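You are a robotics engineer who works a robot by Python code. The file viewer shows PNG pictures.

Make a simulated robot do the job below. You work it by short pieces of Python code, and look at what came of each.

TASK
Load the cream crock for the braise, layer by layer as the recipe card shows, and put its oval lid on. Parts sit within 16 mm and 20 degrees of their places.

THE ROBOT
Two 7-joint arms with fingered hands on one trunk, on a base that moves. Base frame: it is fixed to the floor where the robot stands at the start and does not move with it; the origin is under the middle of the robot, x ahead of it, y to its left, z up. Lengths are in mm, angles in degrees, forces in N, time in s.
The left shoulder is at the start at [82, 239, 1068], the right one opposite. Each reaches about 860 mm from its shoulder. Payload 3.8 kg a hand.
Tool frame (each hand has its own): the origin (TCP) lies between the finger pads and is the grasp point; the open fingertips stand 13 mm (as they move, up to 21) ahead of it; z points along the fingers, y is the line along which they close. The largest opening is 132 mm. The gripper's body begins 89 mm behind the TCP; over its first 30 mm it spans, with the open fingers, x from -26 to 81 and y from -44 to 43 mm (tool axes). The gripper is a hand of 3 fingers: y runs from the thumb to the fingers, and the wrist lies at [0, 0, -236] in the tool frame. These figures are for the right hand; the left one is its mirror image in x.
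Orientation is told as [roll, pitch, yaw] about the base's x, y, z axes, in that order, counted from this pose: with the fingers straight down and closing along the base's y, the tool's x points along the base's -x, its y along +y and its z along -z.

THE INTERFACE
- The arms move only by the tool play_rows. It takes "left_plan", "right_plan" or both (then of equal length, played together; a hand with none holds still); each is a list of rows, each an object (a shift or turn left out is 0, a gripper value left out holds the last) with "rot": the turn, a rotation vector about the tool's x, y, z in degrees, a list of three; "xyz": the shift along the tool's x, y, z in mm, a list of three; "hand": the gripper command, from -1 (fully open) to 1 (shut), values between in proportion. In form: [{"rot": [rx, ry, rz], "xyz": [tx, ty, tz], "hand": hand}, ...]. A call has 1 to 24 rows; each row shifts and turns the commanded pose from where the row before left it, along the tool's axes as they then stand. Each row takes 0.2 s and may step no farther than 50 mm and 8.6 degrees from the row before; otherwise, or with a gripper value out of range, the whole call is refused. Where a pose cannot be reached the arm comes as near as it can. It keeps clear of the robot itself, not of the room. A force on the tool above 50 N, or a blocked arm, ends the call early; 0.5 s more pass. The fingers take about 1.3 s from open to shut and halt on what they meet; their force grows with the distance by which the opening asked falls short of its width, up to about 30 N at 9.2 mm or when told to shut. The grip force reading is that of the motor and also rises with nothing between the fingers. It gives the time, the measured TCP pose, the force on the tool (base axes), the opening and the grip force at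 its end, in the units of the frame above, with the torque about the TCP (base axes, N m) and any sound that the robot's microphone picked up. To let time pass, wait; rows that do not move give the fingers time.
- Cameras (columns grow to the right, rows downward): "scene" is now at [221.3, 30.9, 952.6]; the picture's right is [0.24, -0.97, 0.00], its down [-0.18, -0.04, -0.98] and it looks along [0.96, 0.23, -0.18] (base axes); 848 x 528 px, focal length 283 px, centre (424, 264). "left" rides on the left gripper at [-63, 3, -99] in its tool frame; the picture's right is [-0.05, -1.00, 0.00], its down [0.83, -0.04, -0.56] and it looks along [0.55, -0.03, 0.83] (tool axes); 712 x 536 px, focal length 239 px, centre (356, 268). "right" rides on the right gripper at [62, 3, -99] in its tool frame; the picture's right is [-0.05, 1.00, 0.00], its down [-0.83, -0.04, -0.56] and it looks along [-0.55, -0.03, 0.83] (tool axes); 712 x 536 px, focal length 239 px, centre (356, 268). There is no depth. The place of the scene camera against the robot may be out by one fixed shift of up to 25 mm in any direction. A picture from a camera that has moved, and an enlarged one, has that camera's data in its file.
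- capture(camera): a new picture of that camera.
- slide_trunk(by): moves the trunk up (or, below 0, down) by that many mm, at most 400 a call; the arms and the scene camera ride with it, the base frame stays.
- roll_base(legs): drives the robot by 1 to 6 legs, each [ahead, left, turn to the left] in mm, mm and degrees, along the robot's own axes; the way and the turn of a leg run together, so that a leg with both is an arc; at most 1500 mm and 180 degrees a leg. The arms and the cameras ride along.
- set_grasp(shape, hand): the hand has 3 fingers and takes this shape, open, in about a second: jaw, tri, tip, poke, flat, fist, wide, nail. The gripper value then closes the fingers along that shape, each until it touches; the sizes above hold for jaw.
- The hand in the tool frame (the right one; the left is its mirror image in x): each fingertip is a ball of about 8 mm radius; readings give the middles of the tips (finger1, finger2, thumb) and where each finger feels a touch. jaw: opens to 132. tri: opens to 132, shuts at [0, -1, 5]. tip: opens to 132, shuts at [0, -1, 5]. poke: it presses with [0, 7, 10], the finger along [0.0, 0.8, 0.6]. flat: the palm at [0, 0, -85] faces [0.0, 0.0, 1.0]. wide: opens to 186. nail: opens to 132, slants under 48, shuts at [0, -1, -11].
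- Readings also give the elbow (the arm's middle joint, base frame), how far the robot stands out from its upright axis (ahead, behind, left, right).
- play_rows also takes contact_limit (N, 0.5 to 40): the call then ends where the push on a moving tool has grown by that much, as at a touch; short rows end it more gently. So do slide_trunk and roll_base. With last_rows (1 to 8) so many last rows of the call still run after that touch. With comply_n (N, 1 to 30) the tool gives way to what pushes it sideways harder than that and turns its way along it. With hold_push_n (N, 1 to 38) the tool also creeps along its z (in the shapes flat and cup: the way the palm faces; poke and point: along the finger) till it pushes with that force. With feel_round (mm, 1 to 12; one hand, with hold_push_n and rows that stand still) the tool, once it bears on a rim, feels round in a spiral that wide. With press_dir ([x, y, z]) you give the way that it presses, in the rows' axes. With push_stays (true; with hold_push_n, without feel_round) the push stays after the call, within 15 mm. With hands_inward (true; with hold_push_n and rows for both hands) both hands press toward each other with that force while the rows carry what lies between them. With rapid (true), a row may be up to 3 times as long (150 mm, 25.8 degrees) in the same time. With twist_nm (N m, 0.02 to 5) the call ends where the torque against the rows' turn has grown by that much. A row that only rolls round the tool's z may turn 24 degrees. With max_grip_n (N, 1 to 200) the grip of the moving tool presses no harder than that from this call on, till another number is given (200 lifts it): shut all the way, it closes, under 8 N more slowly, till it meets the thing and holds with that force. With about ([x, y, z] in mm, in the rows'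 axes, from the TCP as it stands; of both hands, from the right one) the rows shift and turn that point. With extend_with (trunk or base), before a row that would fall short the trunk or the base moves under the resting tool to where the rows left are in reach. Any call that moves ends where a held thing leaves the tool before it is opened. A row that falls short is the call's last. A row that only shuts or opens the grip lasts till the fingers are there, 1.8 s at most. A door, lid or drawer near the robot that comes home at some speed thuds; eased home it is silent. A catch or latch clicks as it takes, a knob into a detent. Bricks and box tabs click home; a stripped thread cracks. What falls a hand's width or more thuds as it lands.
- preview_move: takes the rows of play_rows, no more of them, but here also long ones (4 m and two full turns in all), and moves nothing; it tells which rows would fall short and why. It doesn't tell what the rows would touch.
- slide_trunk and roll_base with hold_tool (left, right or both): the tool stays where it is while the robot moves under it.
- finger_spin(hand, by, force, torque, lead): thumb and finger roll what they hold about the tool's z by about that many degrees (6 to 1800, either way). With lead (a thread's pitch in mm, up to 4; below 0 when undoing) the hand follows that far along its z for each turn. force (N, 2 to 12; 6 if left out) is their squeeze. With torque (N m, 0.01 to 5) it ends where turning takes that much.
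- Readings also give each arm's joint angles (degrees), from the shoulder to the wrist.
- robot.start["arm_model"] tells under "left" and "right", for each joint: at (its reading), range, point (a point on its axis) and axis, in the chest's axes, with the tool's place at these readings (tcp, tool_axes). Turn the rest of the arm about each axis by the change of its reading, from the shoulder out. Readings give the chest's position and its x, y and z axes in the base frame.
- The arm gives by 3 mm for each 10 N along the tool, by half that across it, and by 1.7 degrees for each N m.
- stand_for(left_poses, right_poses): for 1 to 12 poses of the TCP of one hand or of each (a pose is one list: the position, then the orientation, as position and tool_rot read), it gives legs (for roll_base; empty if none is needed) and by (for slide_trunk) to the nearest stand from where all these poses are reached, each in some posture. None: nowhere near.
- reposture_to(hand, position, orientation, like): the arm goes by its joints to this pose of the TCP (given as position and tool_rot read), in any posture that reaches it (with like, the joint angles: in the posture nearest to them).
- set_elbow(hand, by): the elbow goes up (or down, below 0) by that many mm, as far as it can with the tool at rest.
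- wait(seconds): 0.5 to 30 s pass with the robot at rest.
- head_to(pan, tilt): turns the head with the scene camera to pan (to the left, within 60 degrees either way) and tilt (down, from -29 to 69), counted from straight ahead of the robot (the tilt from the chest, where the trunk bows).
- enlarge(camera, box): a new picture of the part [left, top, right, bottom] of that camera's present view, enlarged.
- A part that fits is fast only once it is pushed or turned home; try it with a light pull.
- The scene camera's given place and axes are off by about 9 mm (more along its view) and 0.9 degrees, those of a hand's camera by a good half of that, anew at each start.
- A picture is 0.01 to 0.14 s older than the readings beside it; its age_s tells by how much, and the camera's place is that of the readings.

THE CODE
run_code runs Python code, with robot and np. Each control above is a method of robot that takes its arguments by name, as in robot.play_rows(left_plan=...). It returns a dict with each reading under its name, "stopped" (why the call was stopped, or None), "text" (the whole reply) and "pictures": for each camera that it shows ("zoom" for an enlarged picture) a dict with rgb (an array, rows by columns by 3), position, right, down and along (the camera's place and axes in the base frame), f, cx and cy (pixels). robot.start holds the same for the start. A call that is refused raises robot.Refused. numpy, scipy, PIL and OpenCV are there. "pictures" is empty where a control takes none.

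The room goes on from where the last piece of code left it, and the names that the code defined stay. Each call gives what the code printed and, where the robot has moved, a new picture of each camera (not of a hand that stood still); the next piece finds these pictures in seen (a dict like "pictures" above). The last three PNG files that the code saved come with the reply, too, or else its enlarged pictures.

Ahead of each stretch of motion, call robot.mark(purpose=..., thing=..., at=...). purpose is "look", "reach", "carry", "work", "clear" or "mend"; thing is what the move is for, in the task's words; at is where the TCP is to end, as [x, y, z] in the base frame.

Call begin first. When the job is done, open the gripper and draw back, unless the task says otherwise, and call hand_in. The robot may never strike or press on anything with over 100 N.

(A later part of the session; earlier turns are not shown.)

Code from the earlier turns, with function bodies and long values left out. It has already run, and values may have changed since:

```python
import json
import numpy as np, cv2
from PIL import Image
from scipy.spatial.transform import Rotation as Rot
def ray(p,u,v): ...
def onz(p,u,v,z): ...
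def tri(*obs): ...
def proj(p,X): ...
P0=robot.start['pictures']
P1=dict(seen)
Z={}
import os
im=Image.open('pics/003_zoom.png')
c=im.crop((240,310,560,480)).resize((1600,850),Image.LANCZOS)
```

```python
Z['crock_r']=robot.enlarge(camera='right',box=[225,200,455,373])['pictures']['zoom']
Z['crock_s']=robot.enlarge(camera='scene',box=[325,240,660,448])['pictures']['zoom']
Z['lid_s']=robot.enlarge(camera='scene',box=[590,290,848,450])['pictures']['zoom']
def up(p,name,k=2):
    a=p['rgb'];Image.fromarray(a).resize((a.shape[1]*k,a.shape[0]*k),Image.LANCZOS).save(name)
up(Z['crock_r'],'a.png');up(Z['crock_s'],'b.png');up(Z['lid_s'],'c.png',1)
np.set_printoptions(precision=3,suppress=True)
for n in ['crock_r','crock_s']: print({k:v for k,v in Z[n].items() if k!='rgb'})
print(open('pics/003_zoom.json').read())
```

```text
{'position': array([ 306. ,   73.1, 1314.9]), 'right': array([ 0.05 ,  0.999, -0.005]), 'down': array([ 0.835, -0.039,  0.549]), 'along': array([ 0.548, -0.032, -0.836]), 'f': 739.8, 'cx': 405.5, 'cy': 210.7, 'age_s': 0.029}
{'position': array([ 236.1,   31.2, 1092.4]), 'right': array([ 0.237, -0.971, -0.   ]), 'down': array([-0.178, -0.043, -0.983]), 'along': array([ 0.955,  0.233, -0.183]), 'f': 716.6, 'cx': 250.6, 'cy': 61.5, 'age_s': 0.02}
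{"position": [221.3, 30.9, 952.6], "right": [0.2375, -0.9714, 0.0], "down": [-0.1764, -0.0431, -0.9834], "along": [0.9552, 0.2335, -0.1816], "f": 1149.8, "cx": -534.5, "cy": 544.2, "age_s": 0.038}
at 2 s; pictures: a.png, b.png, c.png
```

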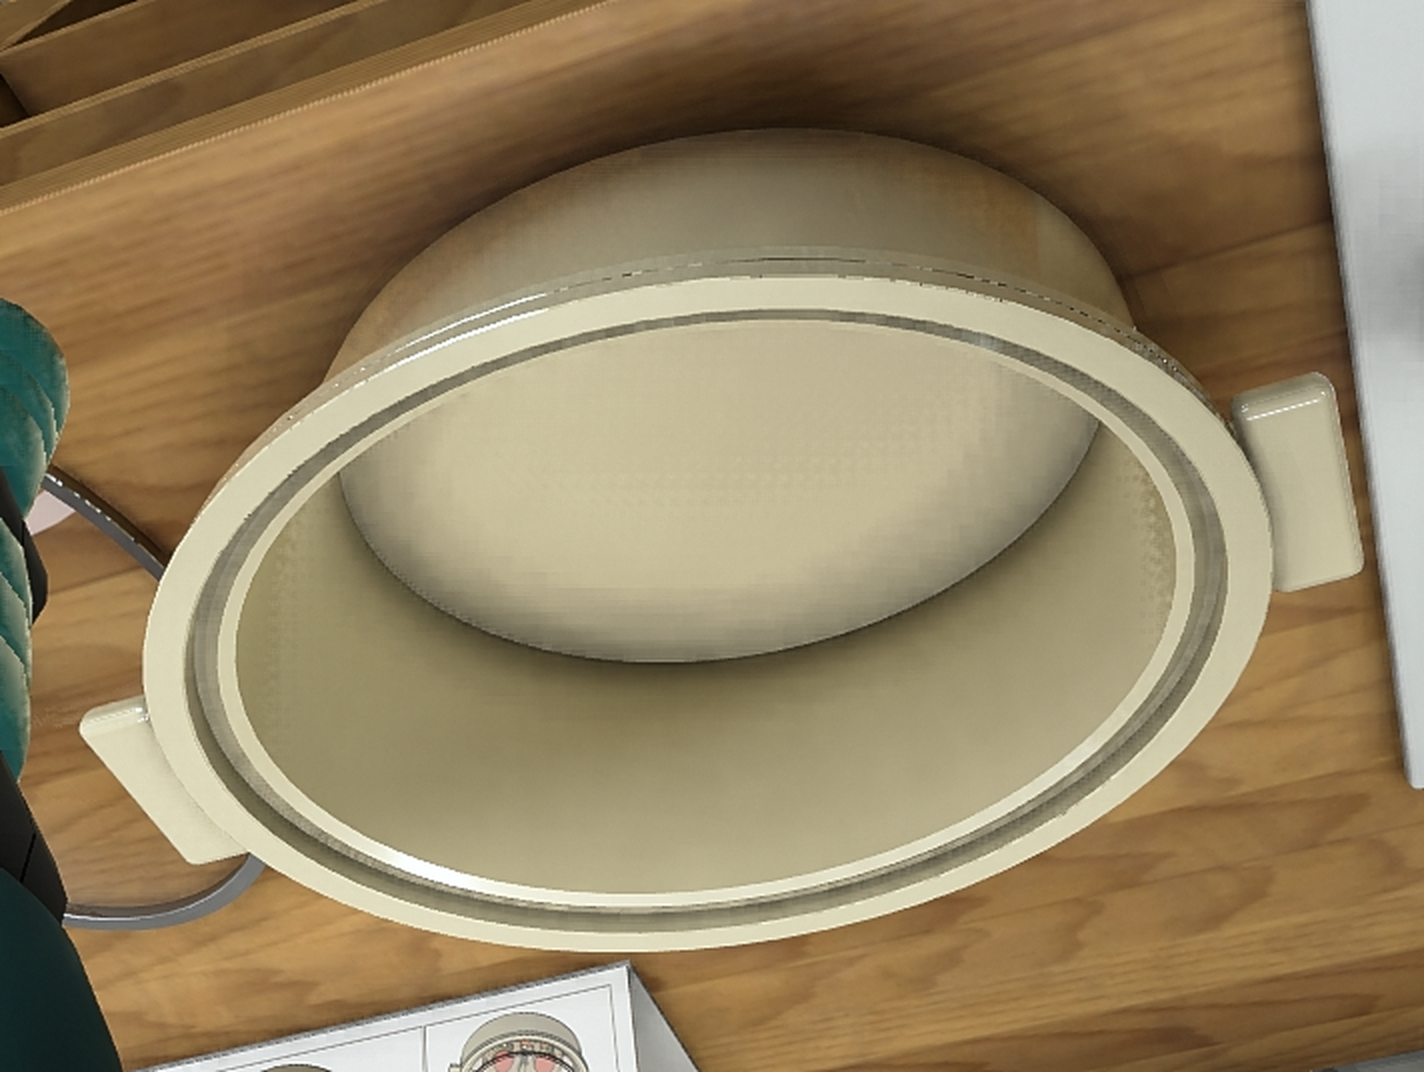

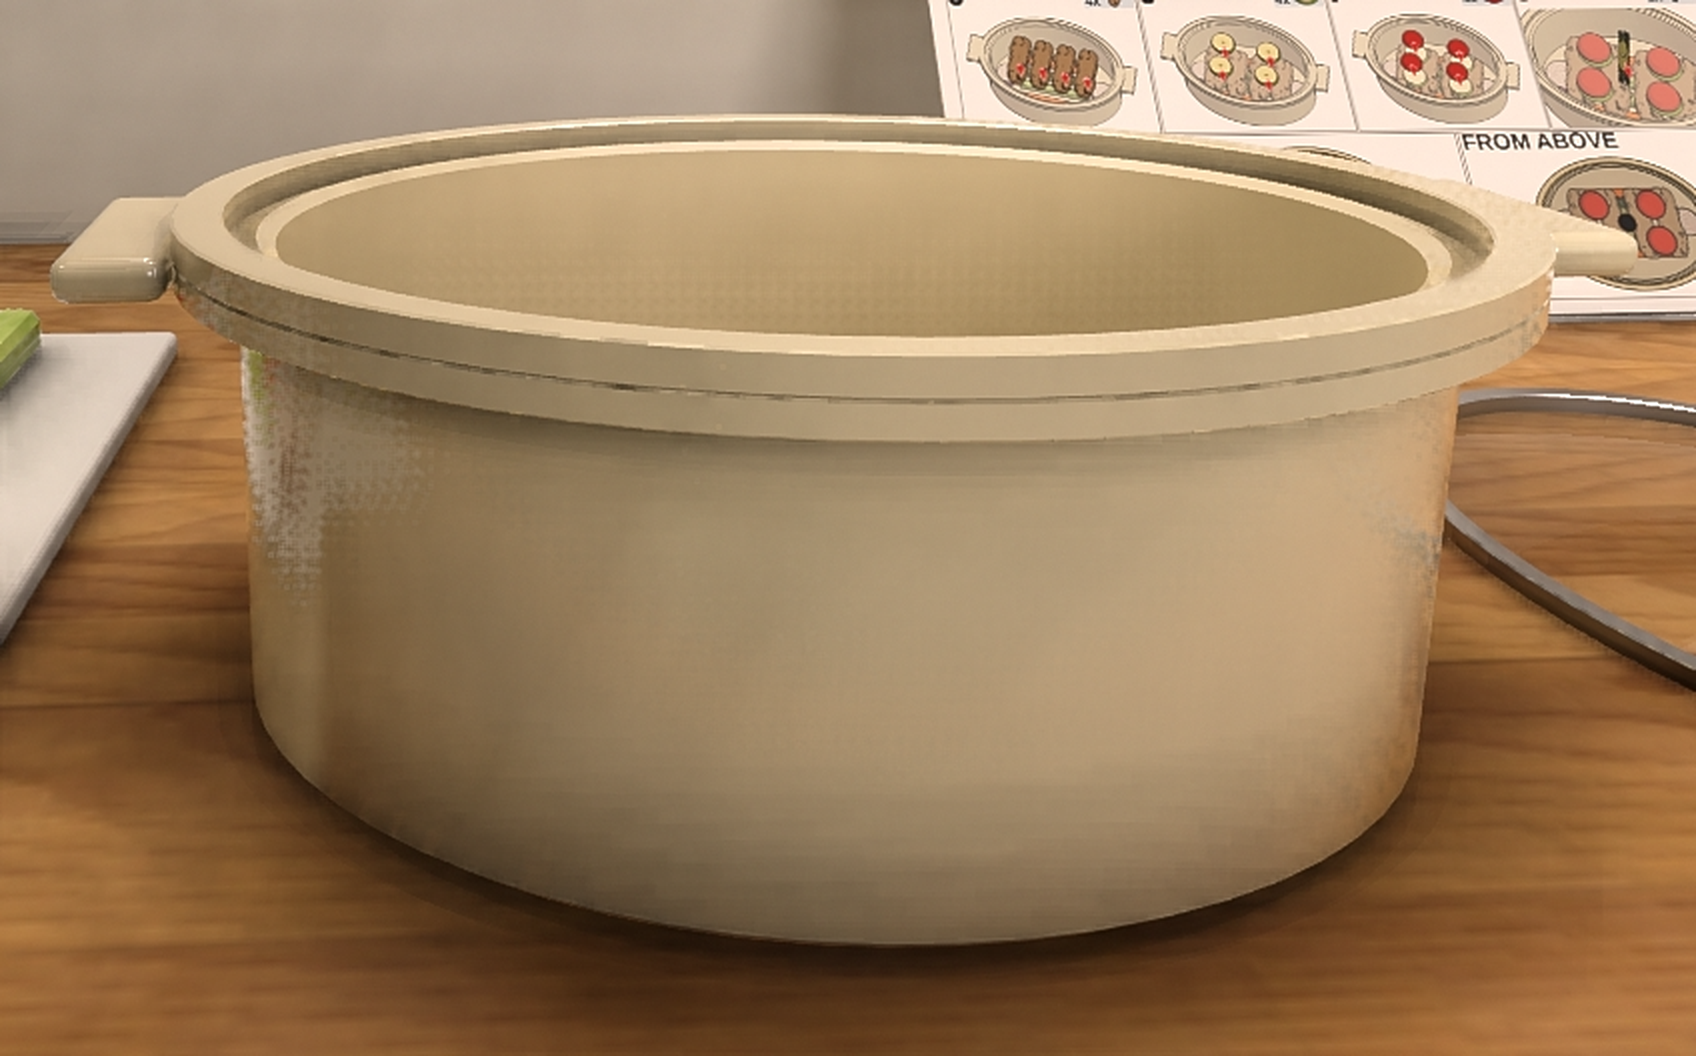

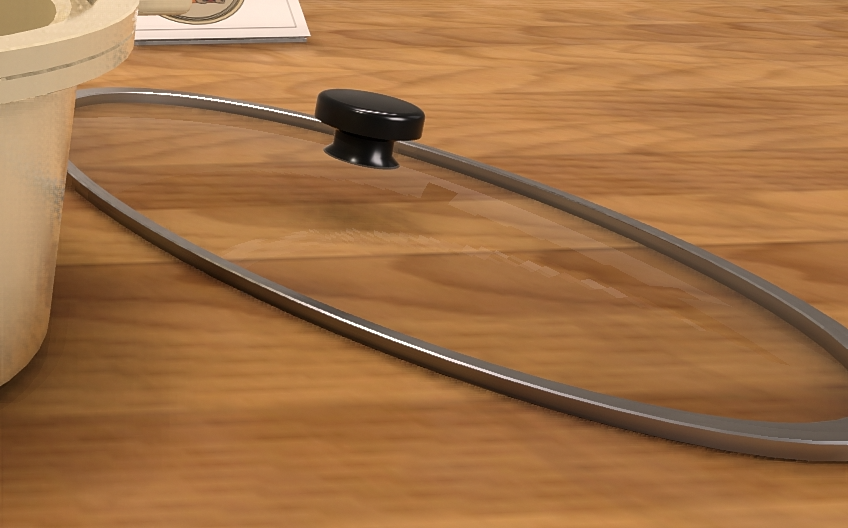

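```python
Z['board_l']=robot.enlarge(camera='left',box=[110,0,530,316])['pictures']['zoom']
Z['board_s2']=robot.enlarge(camera='scene',box=[130,270,370,420])['pictures']['zoom']
up(Z['board_l'],'a.png');up(Z['board_s2'],'b.png');up(Z['board_r'],'c.png')
```

```text
at 2 s; pictures: a.png, b.png, c.png
```

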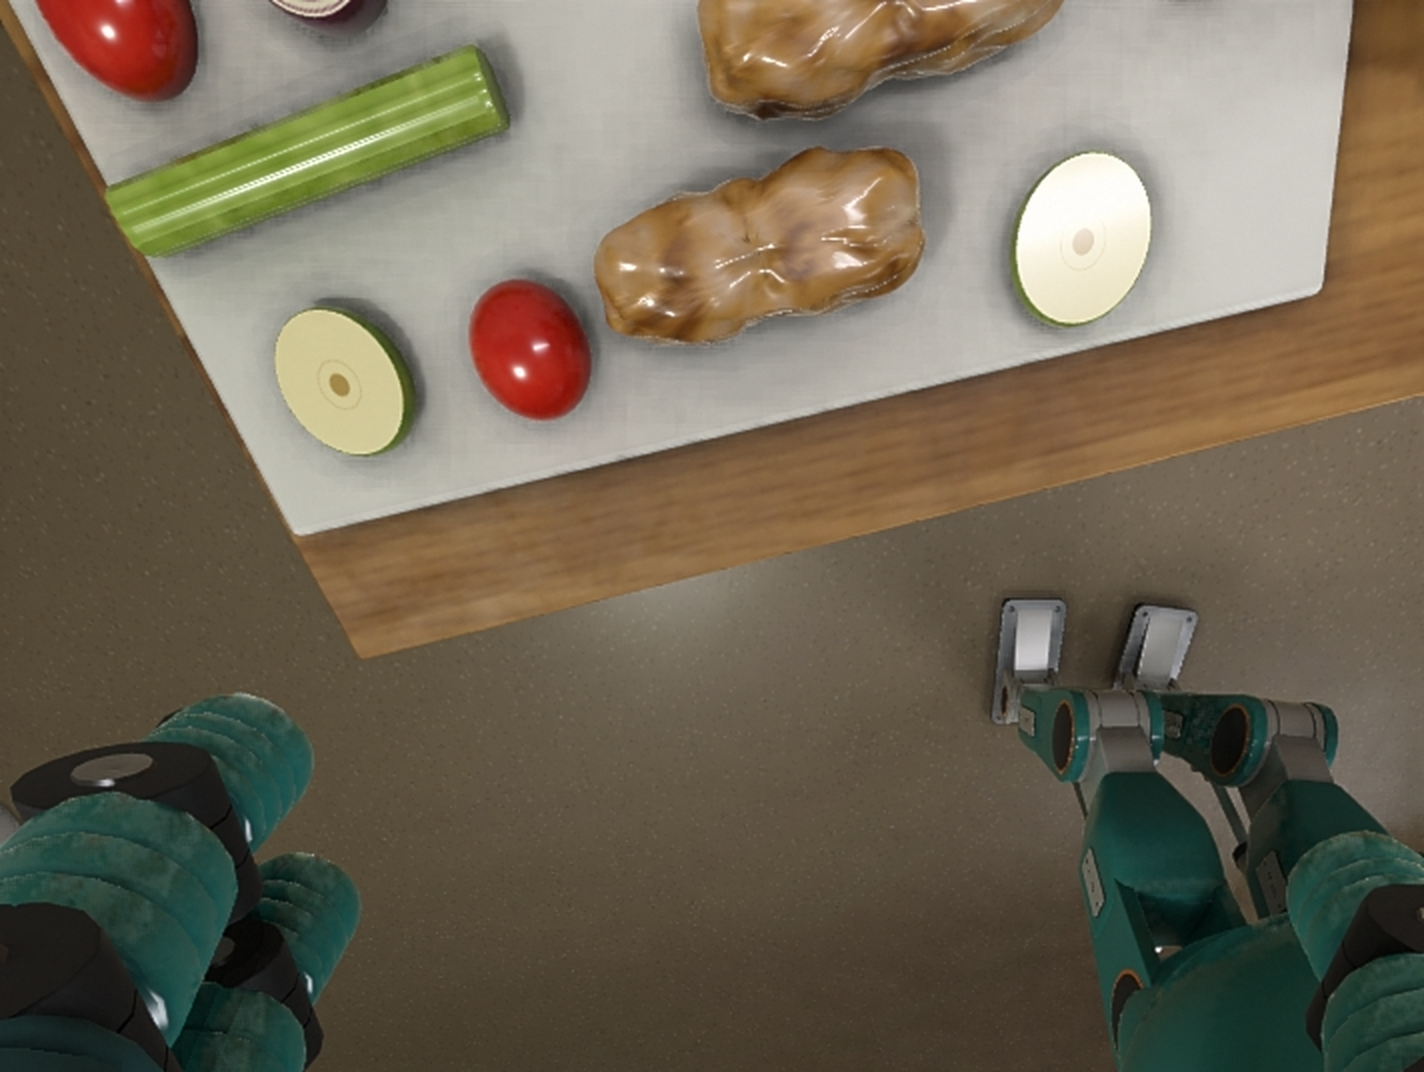

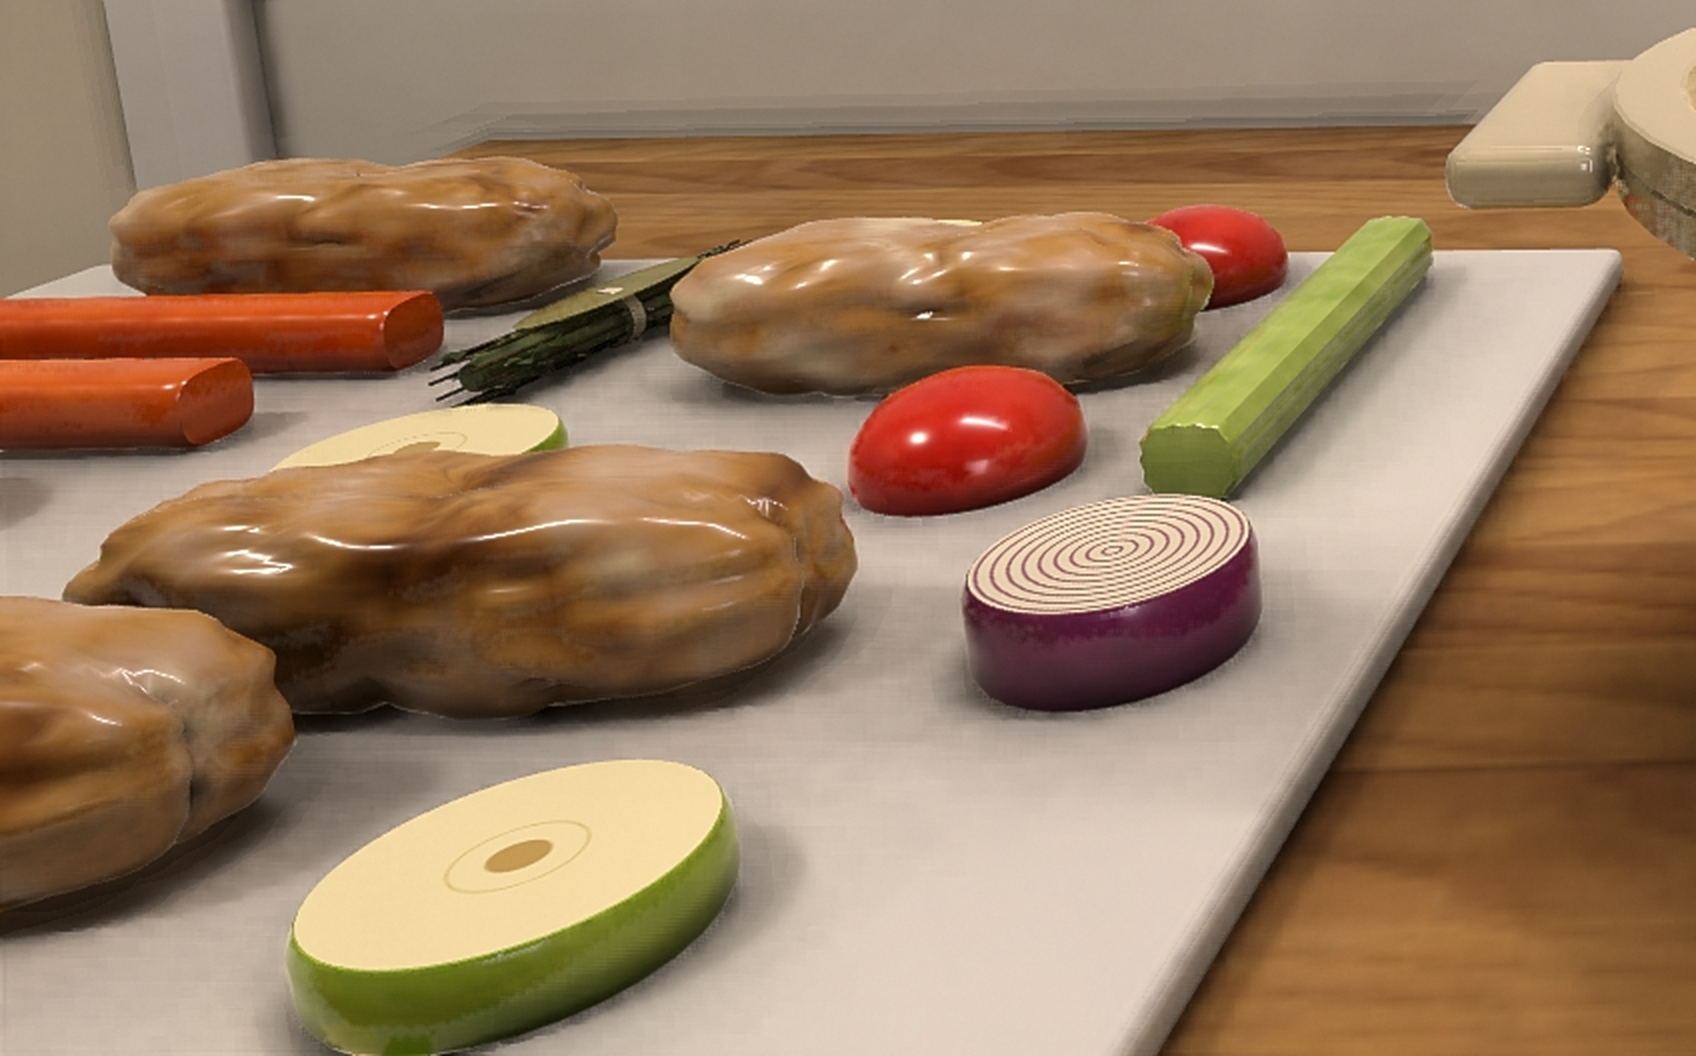

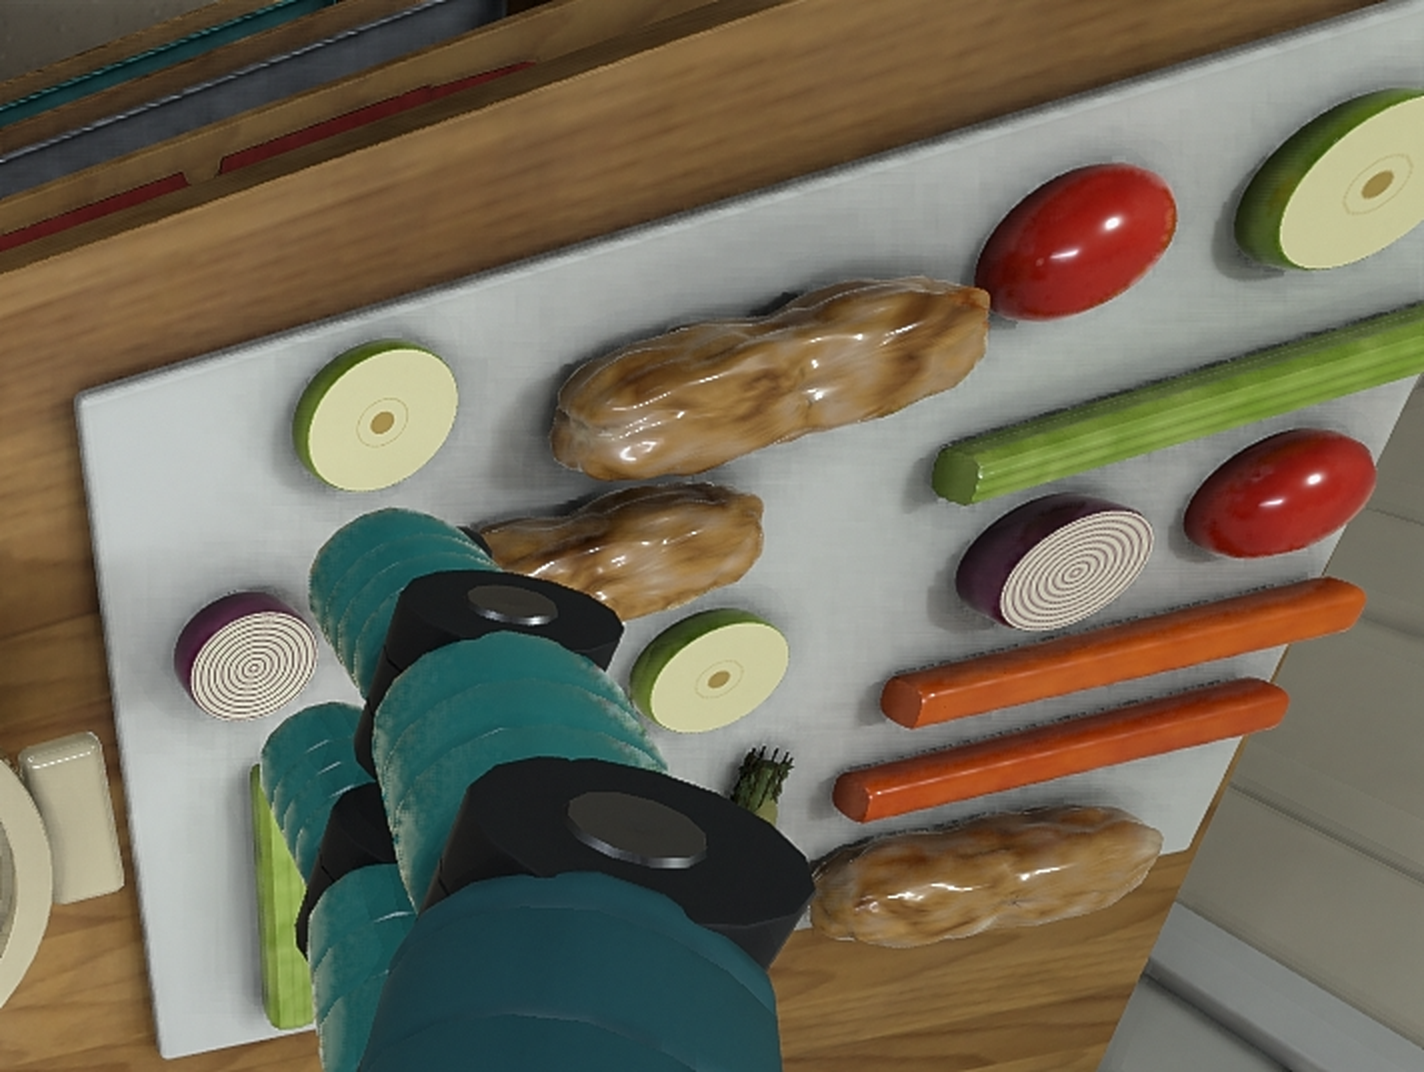

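```python
from scipy.optimize import least_squares
def tag(p,c): p['cam']=c; return p
for c in P0: tag(P0[c],c); tag(P1[c],c)
for n in Z: tag(Z[n],{'s':'scene','r':'right','l':'left'}[n.split('_')[1][0]])
CAL={c:np.zeros(6) for c in ['scene','left','right']}
def cp(p,cal=None):
    cal=(cal or CAL)[p['cam']]
    A=np.array([p['right'],p['down'],p['along']],float).T
    U,_,Vt=np.linalg.svd(A);A=U@Vt
    A2=A@Rot.from_rotvec(np.radians(cal[3:])).as_matrix()
    q=dict(p);q['position']=np.array(p['position'])+A@cal[:3];q['right'],q['down'],q['along']=A2.T
    return q
OBS=[]
def ob(p,k,d):
    for n,(u,v) in d.items(): OBS.append((n,p,u/k,v/k))
ob(P0['scene'],2,dict(bNR=(565,574),bFR=(718,489),apA=(396,529),onA=(571,498)))
ob(P0['right'],2,dict(bNR=(908,420),bFR=(934,717),apA=(1064,434),apB=(1220,553)))
ob(P0['left'],2,dict(bNR=(1094,158),bNL=(313,341),apA=(911,121),apC=(326,229),cNL=(365,426)))
ob(Z['board_l'],2,dict(bNR=(1321,290),bNL=(296,535),apA=(1082,241),apC=(340,384),cNL=(361,658)))
ob(Z['board_s2'],2,dict(apA=(518,856),onA=(1114,550),bFR=(1619,250),apB=(414,448)))
ob(Z['board_s'],1,dict(bNR=(654,410),onB=(232,196)))
ob(Z['board_r'],2,dict(bNR=(79,400),bFR=(163,1057),apA=(382,422),apB=(719,679),apC=(1377,184),onA=(254,667),onB=(1076,573)))
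def BA(OBS,extra=None):
    names=sorted({o[0] for o in OBS})
    X0=[tri(*[(cp(p),u,v) for n,p,u,v in OBS if n==m])[0] for m in names]
    cams=['scene','left','right']
    sig={'scene':[12,12,14,.6,.6,.6],'left':[2.5,2.5,4,.35,.35,.35],'right':[2.5,2.5,4,.35,.35,.35]}
    def f(x):
        cal={c:x[6*i:6*i+6] for i,c in enumerate(cams)};X=x[18:].reshape(-1,3);r=[];cache={}
        for n,p,u,v in OBS:
            if id(p) not in cache: cache[id(p)]=cp(p,cal)
            q=cache[id(p)];Xi=X[names.index(n)]
            dist=(Xi-q['position'])@q['along']
            r+=list((proj(q,Xi)-[u,v])*dist/p['f']/0.8)
        for c in cams: r+=list(cal[c]/sig[c])
        if extra: r+=extra(dict(zip(names,X)),cal)
        return np.array(r)
    s=least_squares(f,np.r_[np.concatenate([CAL[c] for c in cams]),np.ravel(X0)],loss='soft_l1',f_scale=2)
    return {c:s.x[6*i:6*i+6] for i,c in enumerate(cams)},dict(zip(names,s.x[18:].reshape(-1,3))),s
def ex(X,cal):
    return [(X[a][2]-X[b][2])/0.7 for a,b in [('apA','apB'),('apA','apC'),('onA','onB'),('bNR','bFR'),('bNR','bNL')]]
cal,X,s=BA(OBS,ex);np.set_printoptions(precision=2,suppress=True)
print(cal);print(X);print(np.abs(s.fun).max(),s.fun.std())
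CAL.update(cal)
```

```text
{'scene': array([ 3.24, 14.86, -7.58,  0.35,  0.54,  0.42]), 'left': array([ 0.24, -1.22,  7.49, -0.31, -0.11, -0.07]), 'right': array([ 0.51,  2.15, -7.48, -0.  ,  0.46,  0.09])}
{'apA': array([446.24, 327.53, 886.79]), 'apB': array([564.45, 502.05, 886.72]), 'apC': array([381.74, 642.63, 886.49]), 'bFR': array([803.31, 314.03, 870.46]), 'bNL': array([315.64, 689.66, 870.24]), 'bNR': array([437.1 , 217.32, 870.41]), 'cNL': array([250.17, 685.13, 854.81]), 'onA': array([546.39, 299.52, 892.25]), 'onB': array([519.79, 618.56, 892.25])}
2.3888671136943223 0.8273217536472293
at 2 s; pictures: none, as the robot has not moved
```

```python
def ell(cx,cy,yaw,a,b,z,n=360):
    t=np.linspace(0,2*np.pi,n,endpoint=False);y=np.radians(yaw)
    # long axis a lies along the direction yaw+90 (left), short axis b along yaw (ahead)
    e1=np.array([np.cos(y),np.sin(y)]);e2=np.array([-np.sin(y),np.cos(y)])
    return np.c_[np.array([cx,cy])+np.outer(b*np.cos(t),e1)+np.outer(a*np.sin(t),e2),np.full(n,z)]
def projm(p,X):
    d=np.asarray(X,float)-p['position'];z=d@p['along']
    return np.c_[p['cx']+p['f']*(d@p['right'])/z,p['cy']+p['f']*(d@p['down'])/z]
def curve_d(uv,pt):
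    a=uv;b=np.roll(uv,-1,0);ab=b-a;t=np.clip(((pt-a)*ab).sum(1)/(ab*ab).sum(1),0,1);d=pt-(a+t[:,None]*ab);i=np.argmin((d*d).sum(1))
    return (ab[i,0]*d[i,1]-ab[i,1]*d[i,0])/np.linalg.norm(ab[i])
CO=[('rim',Z['crock_r'],2,[(143,660),(400,352),(600,292),(780,277),(1000,299),(1272,530),(1200,718),(1000,867),(650,951),(400,917),(200,792)]),
('open',Z['crock_r'],2,[(236,665),(300,507),(450,872),(640,894),(850,858),(1050,748),(1175,560),(1100,422)]),
('floor',Z['crock_r'],2,[(340,475),(400,583),(520,645),(670,662),(850,633),(1000,556),(1097,430)]),
('bot',Z['crock_r'],2,[(326,385),(420,255),(600,158),(790,128),(950,153),(1080,232),(1136,328)]),
('rim',Z['crock_s'],2,[(171,222),(480,127),(780,115),(1100,128),(1556,250),(1400,322),(900,356),(500,331),(250,278)]),
('bot',Z['crock_s'],2,[(330,803),(600,912),(900,944),(1200,903),(1380,820)]),
('open',Z['crock_s'],2,[(275,245),(400,187),(820,151),(1200,182),(1430,268)])]
def crockmodel(x):
    cx,cy,yaw=x[:3]
    return dict(rim=ell(cx,cy,yaw,x[3],x[4],x[5]),open=ell(cx,cy,yaw,x[6],x[7],x[8]),floor=ell(cx,cy,yaw,x[9],x[10],x[11]),bot=ell(cx,cy,yaw,x[12],x[13],x[14]))
def fc(x):
    M=crockmodel(x);r=[]
    for n,p,k,pts in CO:
        uv=projm(cp(p),M[n]);r+=[curve_d(uv,np.array(q)/k) for q in pts]
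    r+=[(x[11]-x[14]-7)/2,(x[12]-x[9]-6)/2,(x[13]-x[10]-6)/2]
    return np.array(r)
s=least_squares(fc,[560,40,15,160,125,1000,140,105,990,135,100,868,140,105,860],loss='soft_l1');CK=s.x;print(CK,s.fun.std())
def overlay(p,curves,name,k=2,pts=None):
    a=cv2.resize(p['rgb'],None,fx=k,fy=k,interpolation=cv2.INTER_CUBIC).copy();q=cp(p)
    for C in curves:
        C=np.asarray(C,float);ok=(C-q['position'])@q['along']>5
        if ok.sum()>1: cv2.polylines(a,[(projm(q,C[ok])*k*8).astype(np.int32)],False,(0,0,255),1,cv2.LINE_AA,3)
    for P in (pts if pts is not None else []):
        u=(proj(q,P)*k).astype(int);cv2.drawMarker(a,(int(u[0]),int(u[1])),(255,0,255),cv2.MARKER_CROSS,12,1)
    Image.fromarray(a).save(name)
overlay(Z['crock_r'],crockmodel(CK).values(),'a.png',1);overlay(Z['crock_s'],crockmodel(CK).values(),'b.png',1);overlay(P0['right'],crockmodel(CK).values(),'c.png',2)
```

```text
[605.6   25.21  15.9  170.72 126.32 992.99 145.59 106.8  983.71 145.33
 107.03 870.62 155.25 112.38 863.84] 1.574387540285169
at 2 s; pictures: a.png, b.png, c.png
```

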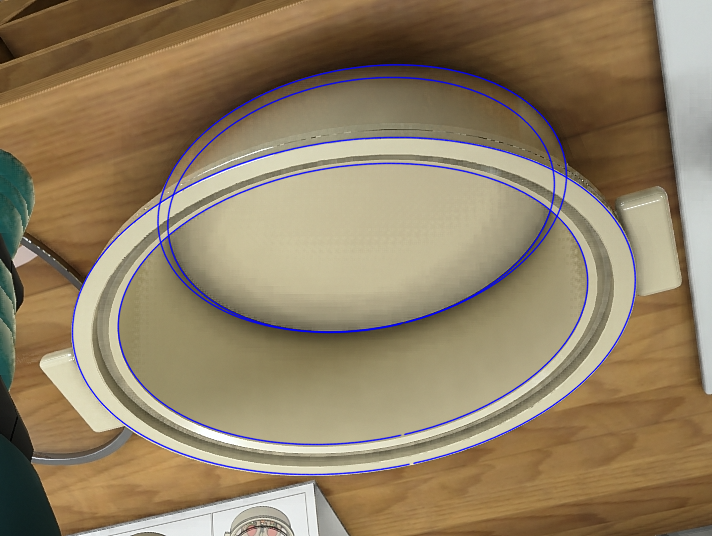

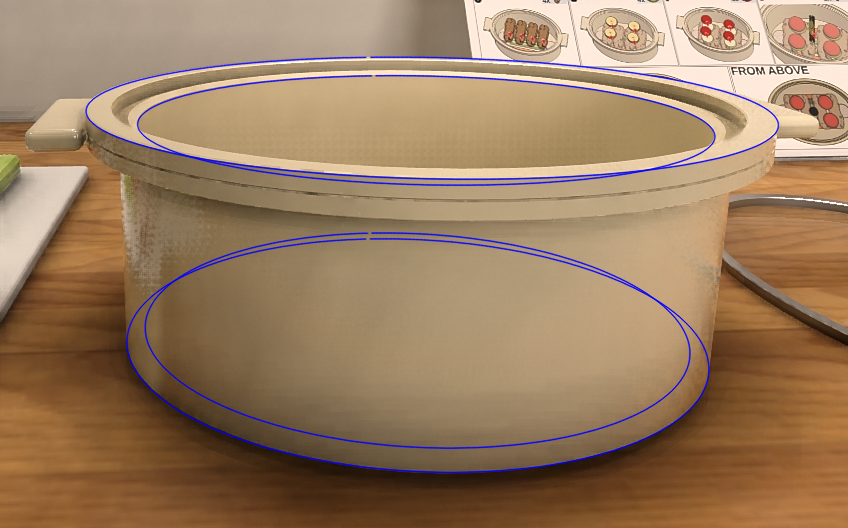

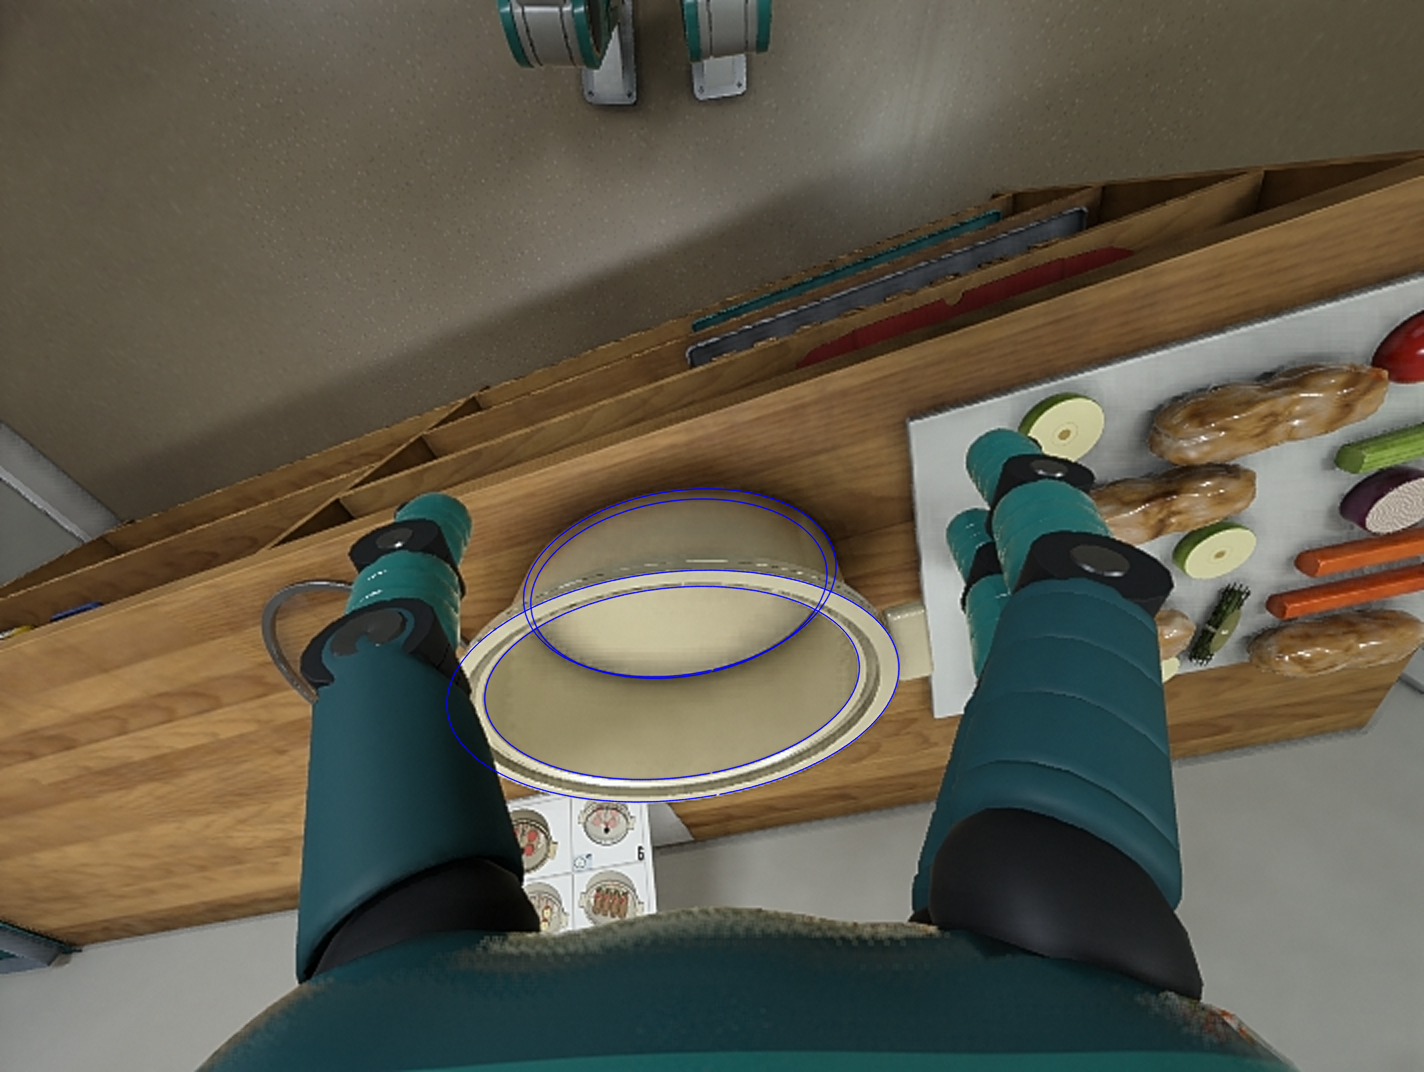

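```python
pz=json.load(open('pics/003_zoom.json'));pz={k:(np.array(v) if isinstance(v,list) else v) for k,v in pz.items()};pz['rgb']=np.array(Image.open('pics/003_zoom.png').convert('RGB'));pz['cam']='scene';Z['card_s0']=pz
# card plane: fit a rectangle grid pose from panel corners
p6=json.load(open('pics/006_zoom.json'));p6={k:(np.array(v) if isinstance(v,list) else v) for k,v in p6.items()};p6['rgb']=np.array(Image.open('pics/006_zoom.png').convert('RGB'));p6['cam']='scene'
obsC=[((0,0),p6,32,31),((1,0),p6,668,32),((1,1),p6,823,485),((1,1),pz,240+1521/5,310+765/5),((1,0),pz,395,65),((0,1),Z['card_r'],711-165,535-499)]
def cardpt(x,s,t):
    R=Rot.from_euler('ZYX',x[3:6],degrees=True).as_matrix();return x[:3]+np.multiply.outer(s*x[6],-R[:,1])+np.multiply.outer(t*x[7],-R[:,2])
def fcard(x): return np.concatenate([proj(cp(p),cardpt(x,*st))-[u,v] for st,p,u,v in obsC])
s=least_squares(fcard,[950,0,1080,14,25,0,380,270]);CD=s.x;print(CD,s.fun)
def rect(p,s0,s1,t0,t1,ppm):
    W=int((s1-s0)*CD[6]*ppm);H=int((t1-t0)*CD[7]*ppm)
    ss,tt=np.meshgrid(np.linspace(s0,s1,W),np.linspace(t0,t1,H))
    uv=projm(cp(p),cardpt(CD,ss.ravel(),tt.ravel())).astype(np.float32).reshape(H,W,2)
    return cv2.remap(p['rgb'],uv[...,0]-.5,uv[...,1]-.5,cv2.INTER_CUBIC)
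Image.fromarray(rect(pz,.6,1,.66,1,10)).save('a.png')
Image.fromarray(rect(Z['card_s3'],.24,1,.1,.42,6)).save('b.png')
Image.fromarray(rect(Z['card_s2'],0,.76,.39,.71,6)).save('c.png')
```

```text
[1063.97   -5.1  1123.67   15.95   30.11    0.23  421.39  301.05] [ 2.61 -0.11  0.59 -0.73  1.17 -1.82 -0.49  0.7  -1.52  0.87  1.97 -0.99]
at 2 s; pictures: a.png, b.png, c.png
```

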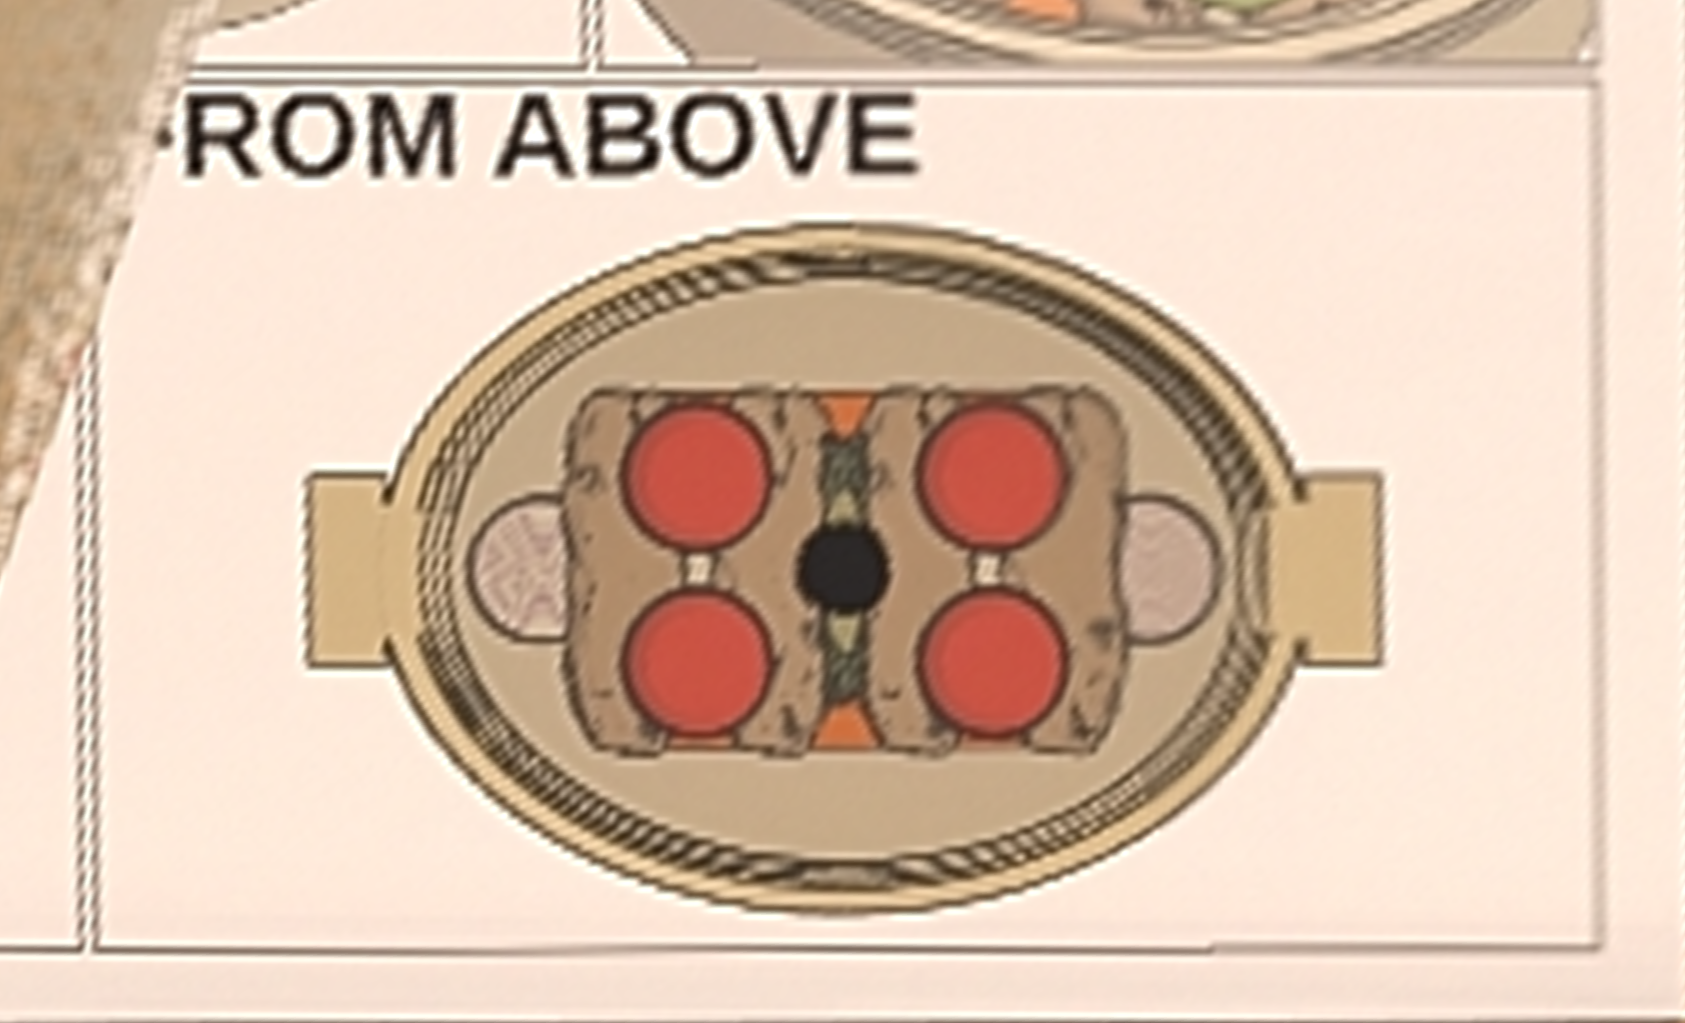

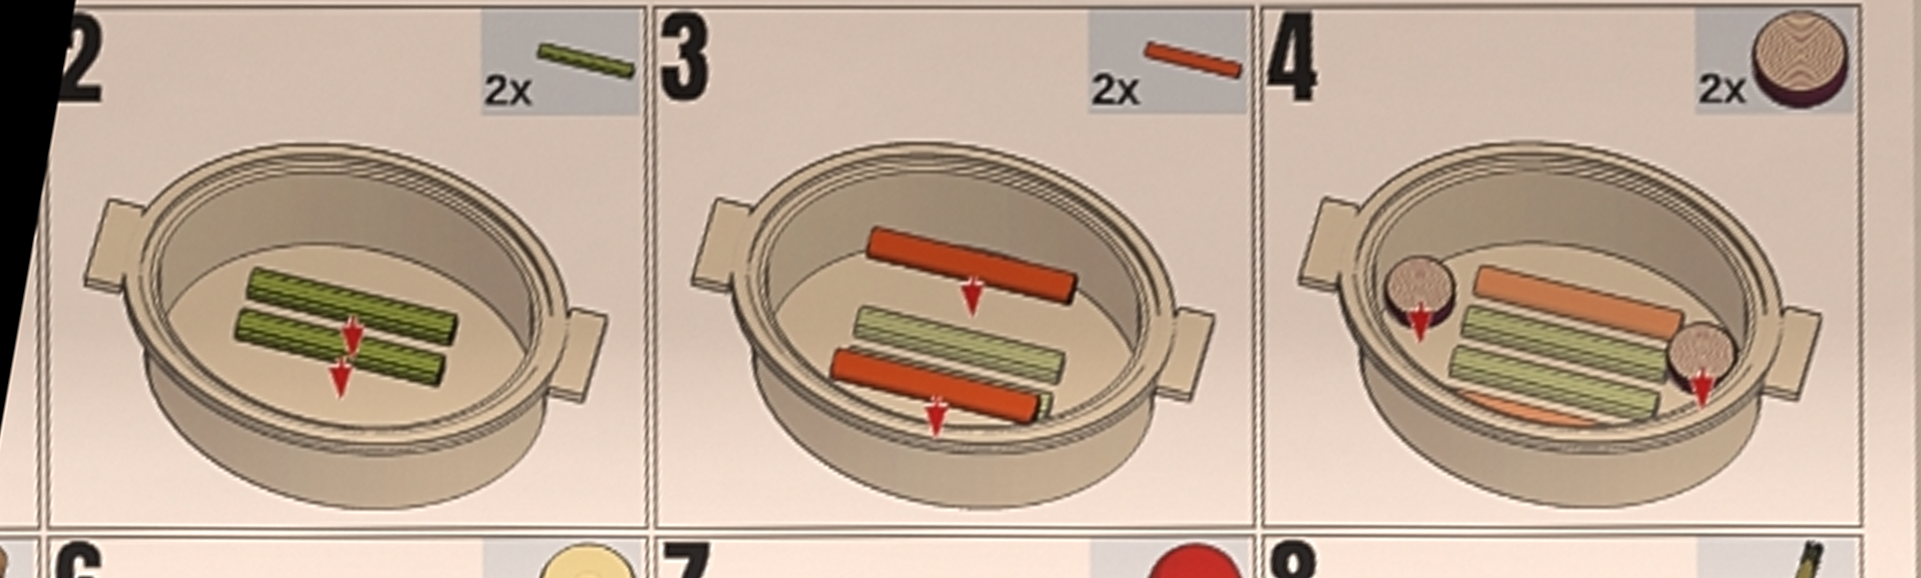

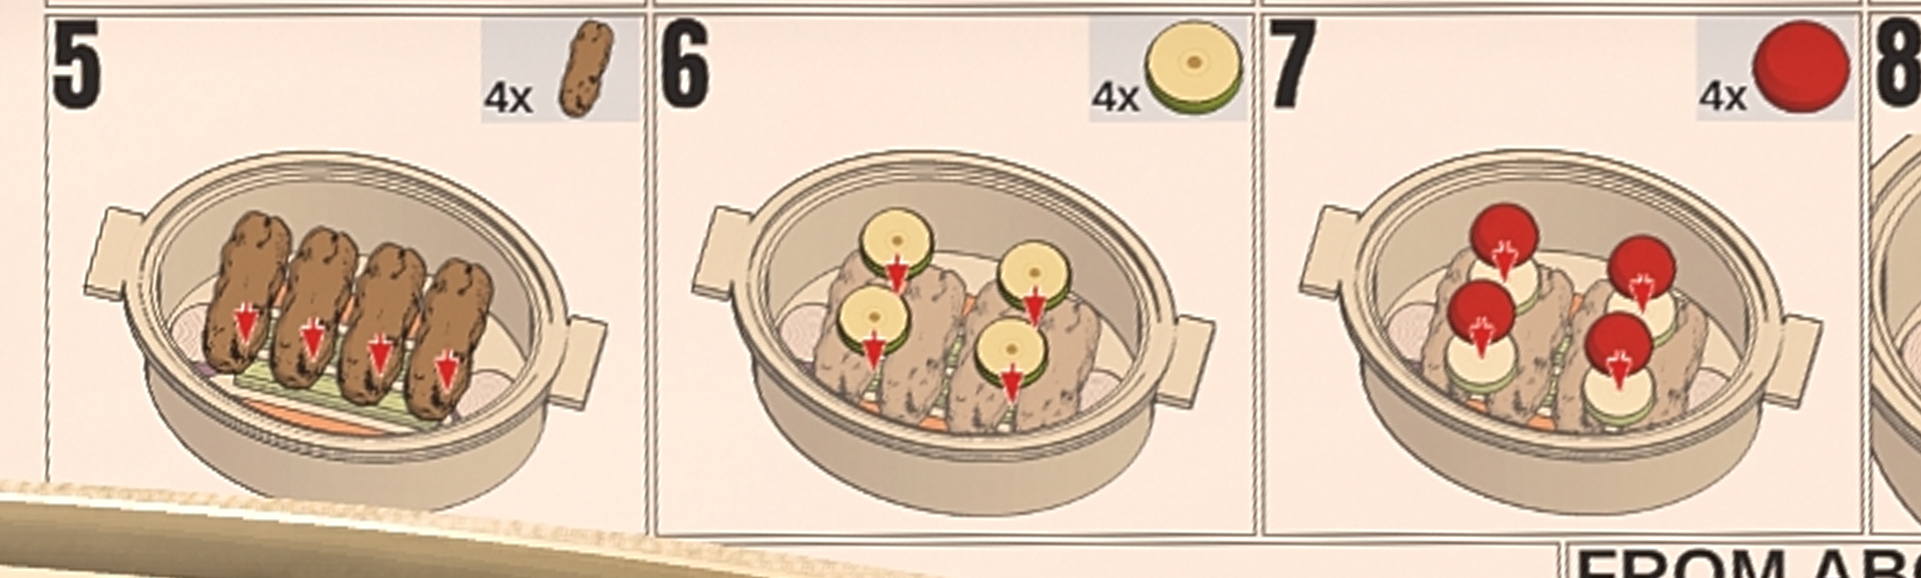

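```python
Z['body_l']=robot.enlarge(camera='left',box=[380,140,712,390])['pictures']['zoom'];tag(Z['body_l'],'left')
p=Z['body_l'];a=cv2.resize(p['rgb'],None,fx=2,fy=2,interpolation=cv2.INTER_CUBIC).copy();q=cp(p)
a=np.clip(a.astype(float)*1.4,0,255).astype(np.uint8)
for z,col in [(860,(255,255,0)),(500,(255,0,255)),(993,(255,0,0))]:
  for y in [0,100]:
    for x in [100,150,200,250,300]:
        u=(proj(q,[x,y,z])*2).astype(int);cv2.circle(a,(int(u[0]),int(u[1])),3,col,-1);cv2.putText(a,f'{x},{y}',(int(u[0])+4,int(u[1])),0,.45,col,1,cv2.LINE_AA)
Image.fromarray(a).save('a.png')
print(tri((cp(P1['left']),440,214),(cp(P1['right']),362,10)),tri((cp(P1['left']),414,178),(cp(P1['right']),360,56)))
```

```text
(array([ 92.69, 101.45, 475.84]), [2.9, 2.9]) (array([108.55, 104.33,   6.77]), [5.3, 5.3])
at 2 s; pictures: a.png
```

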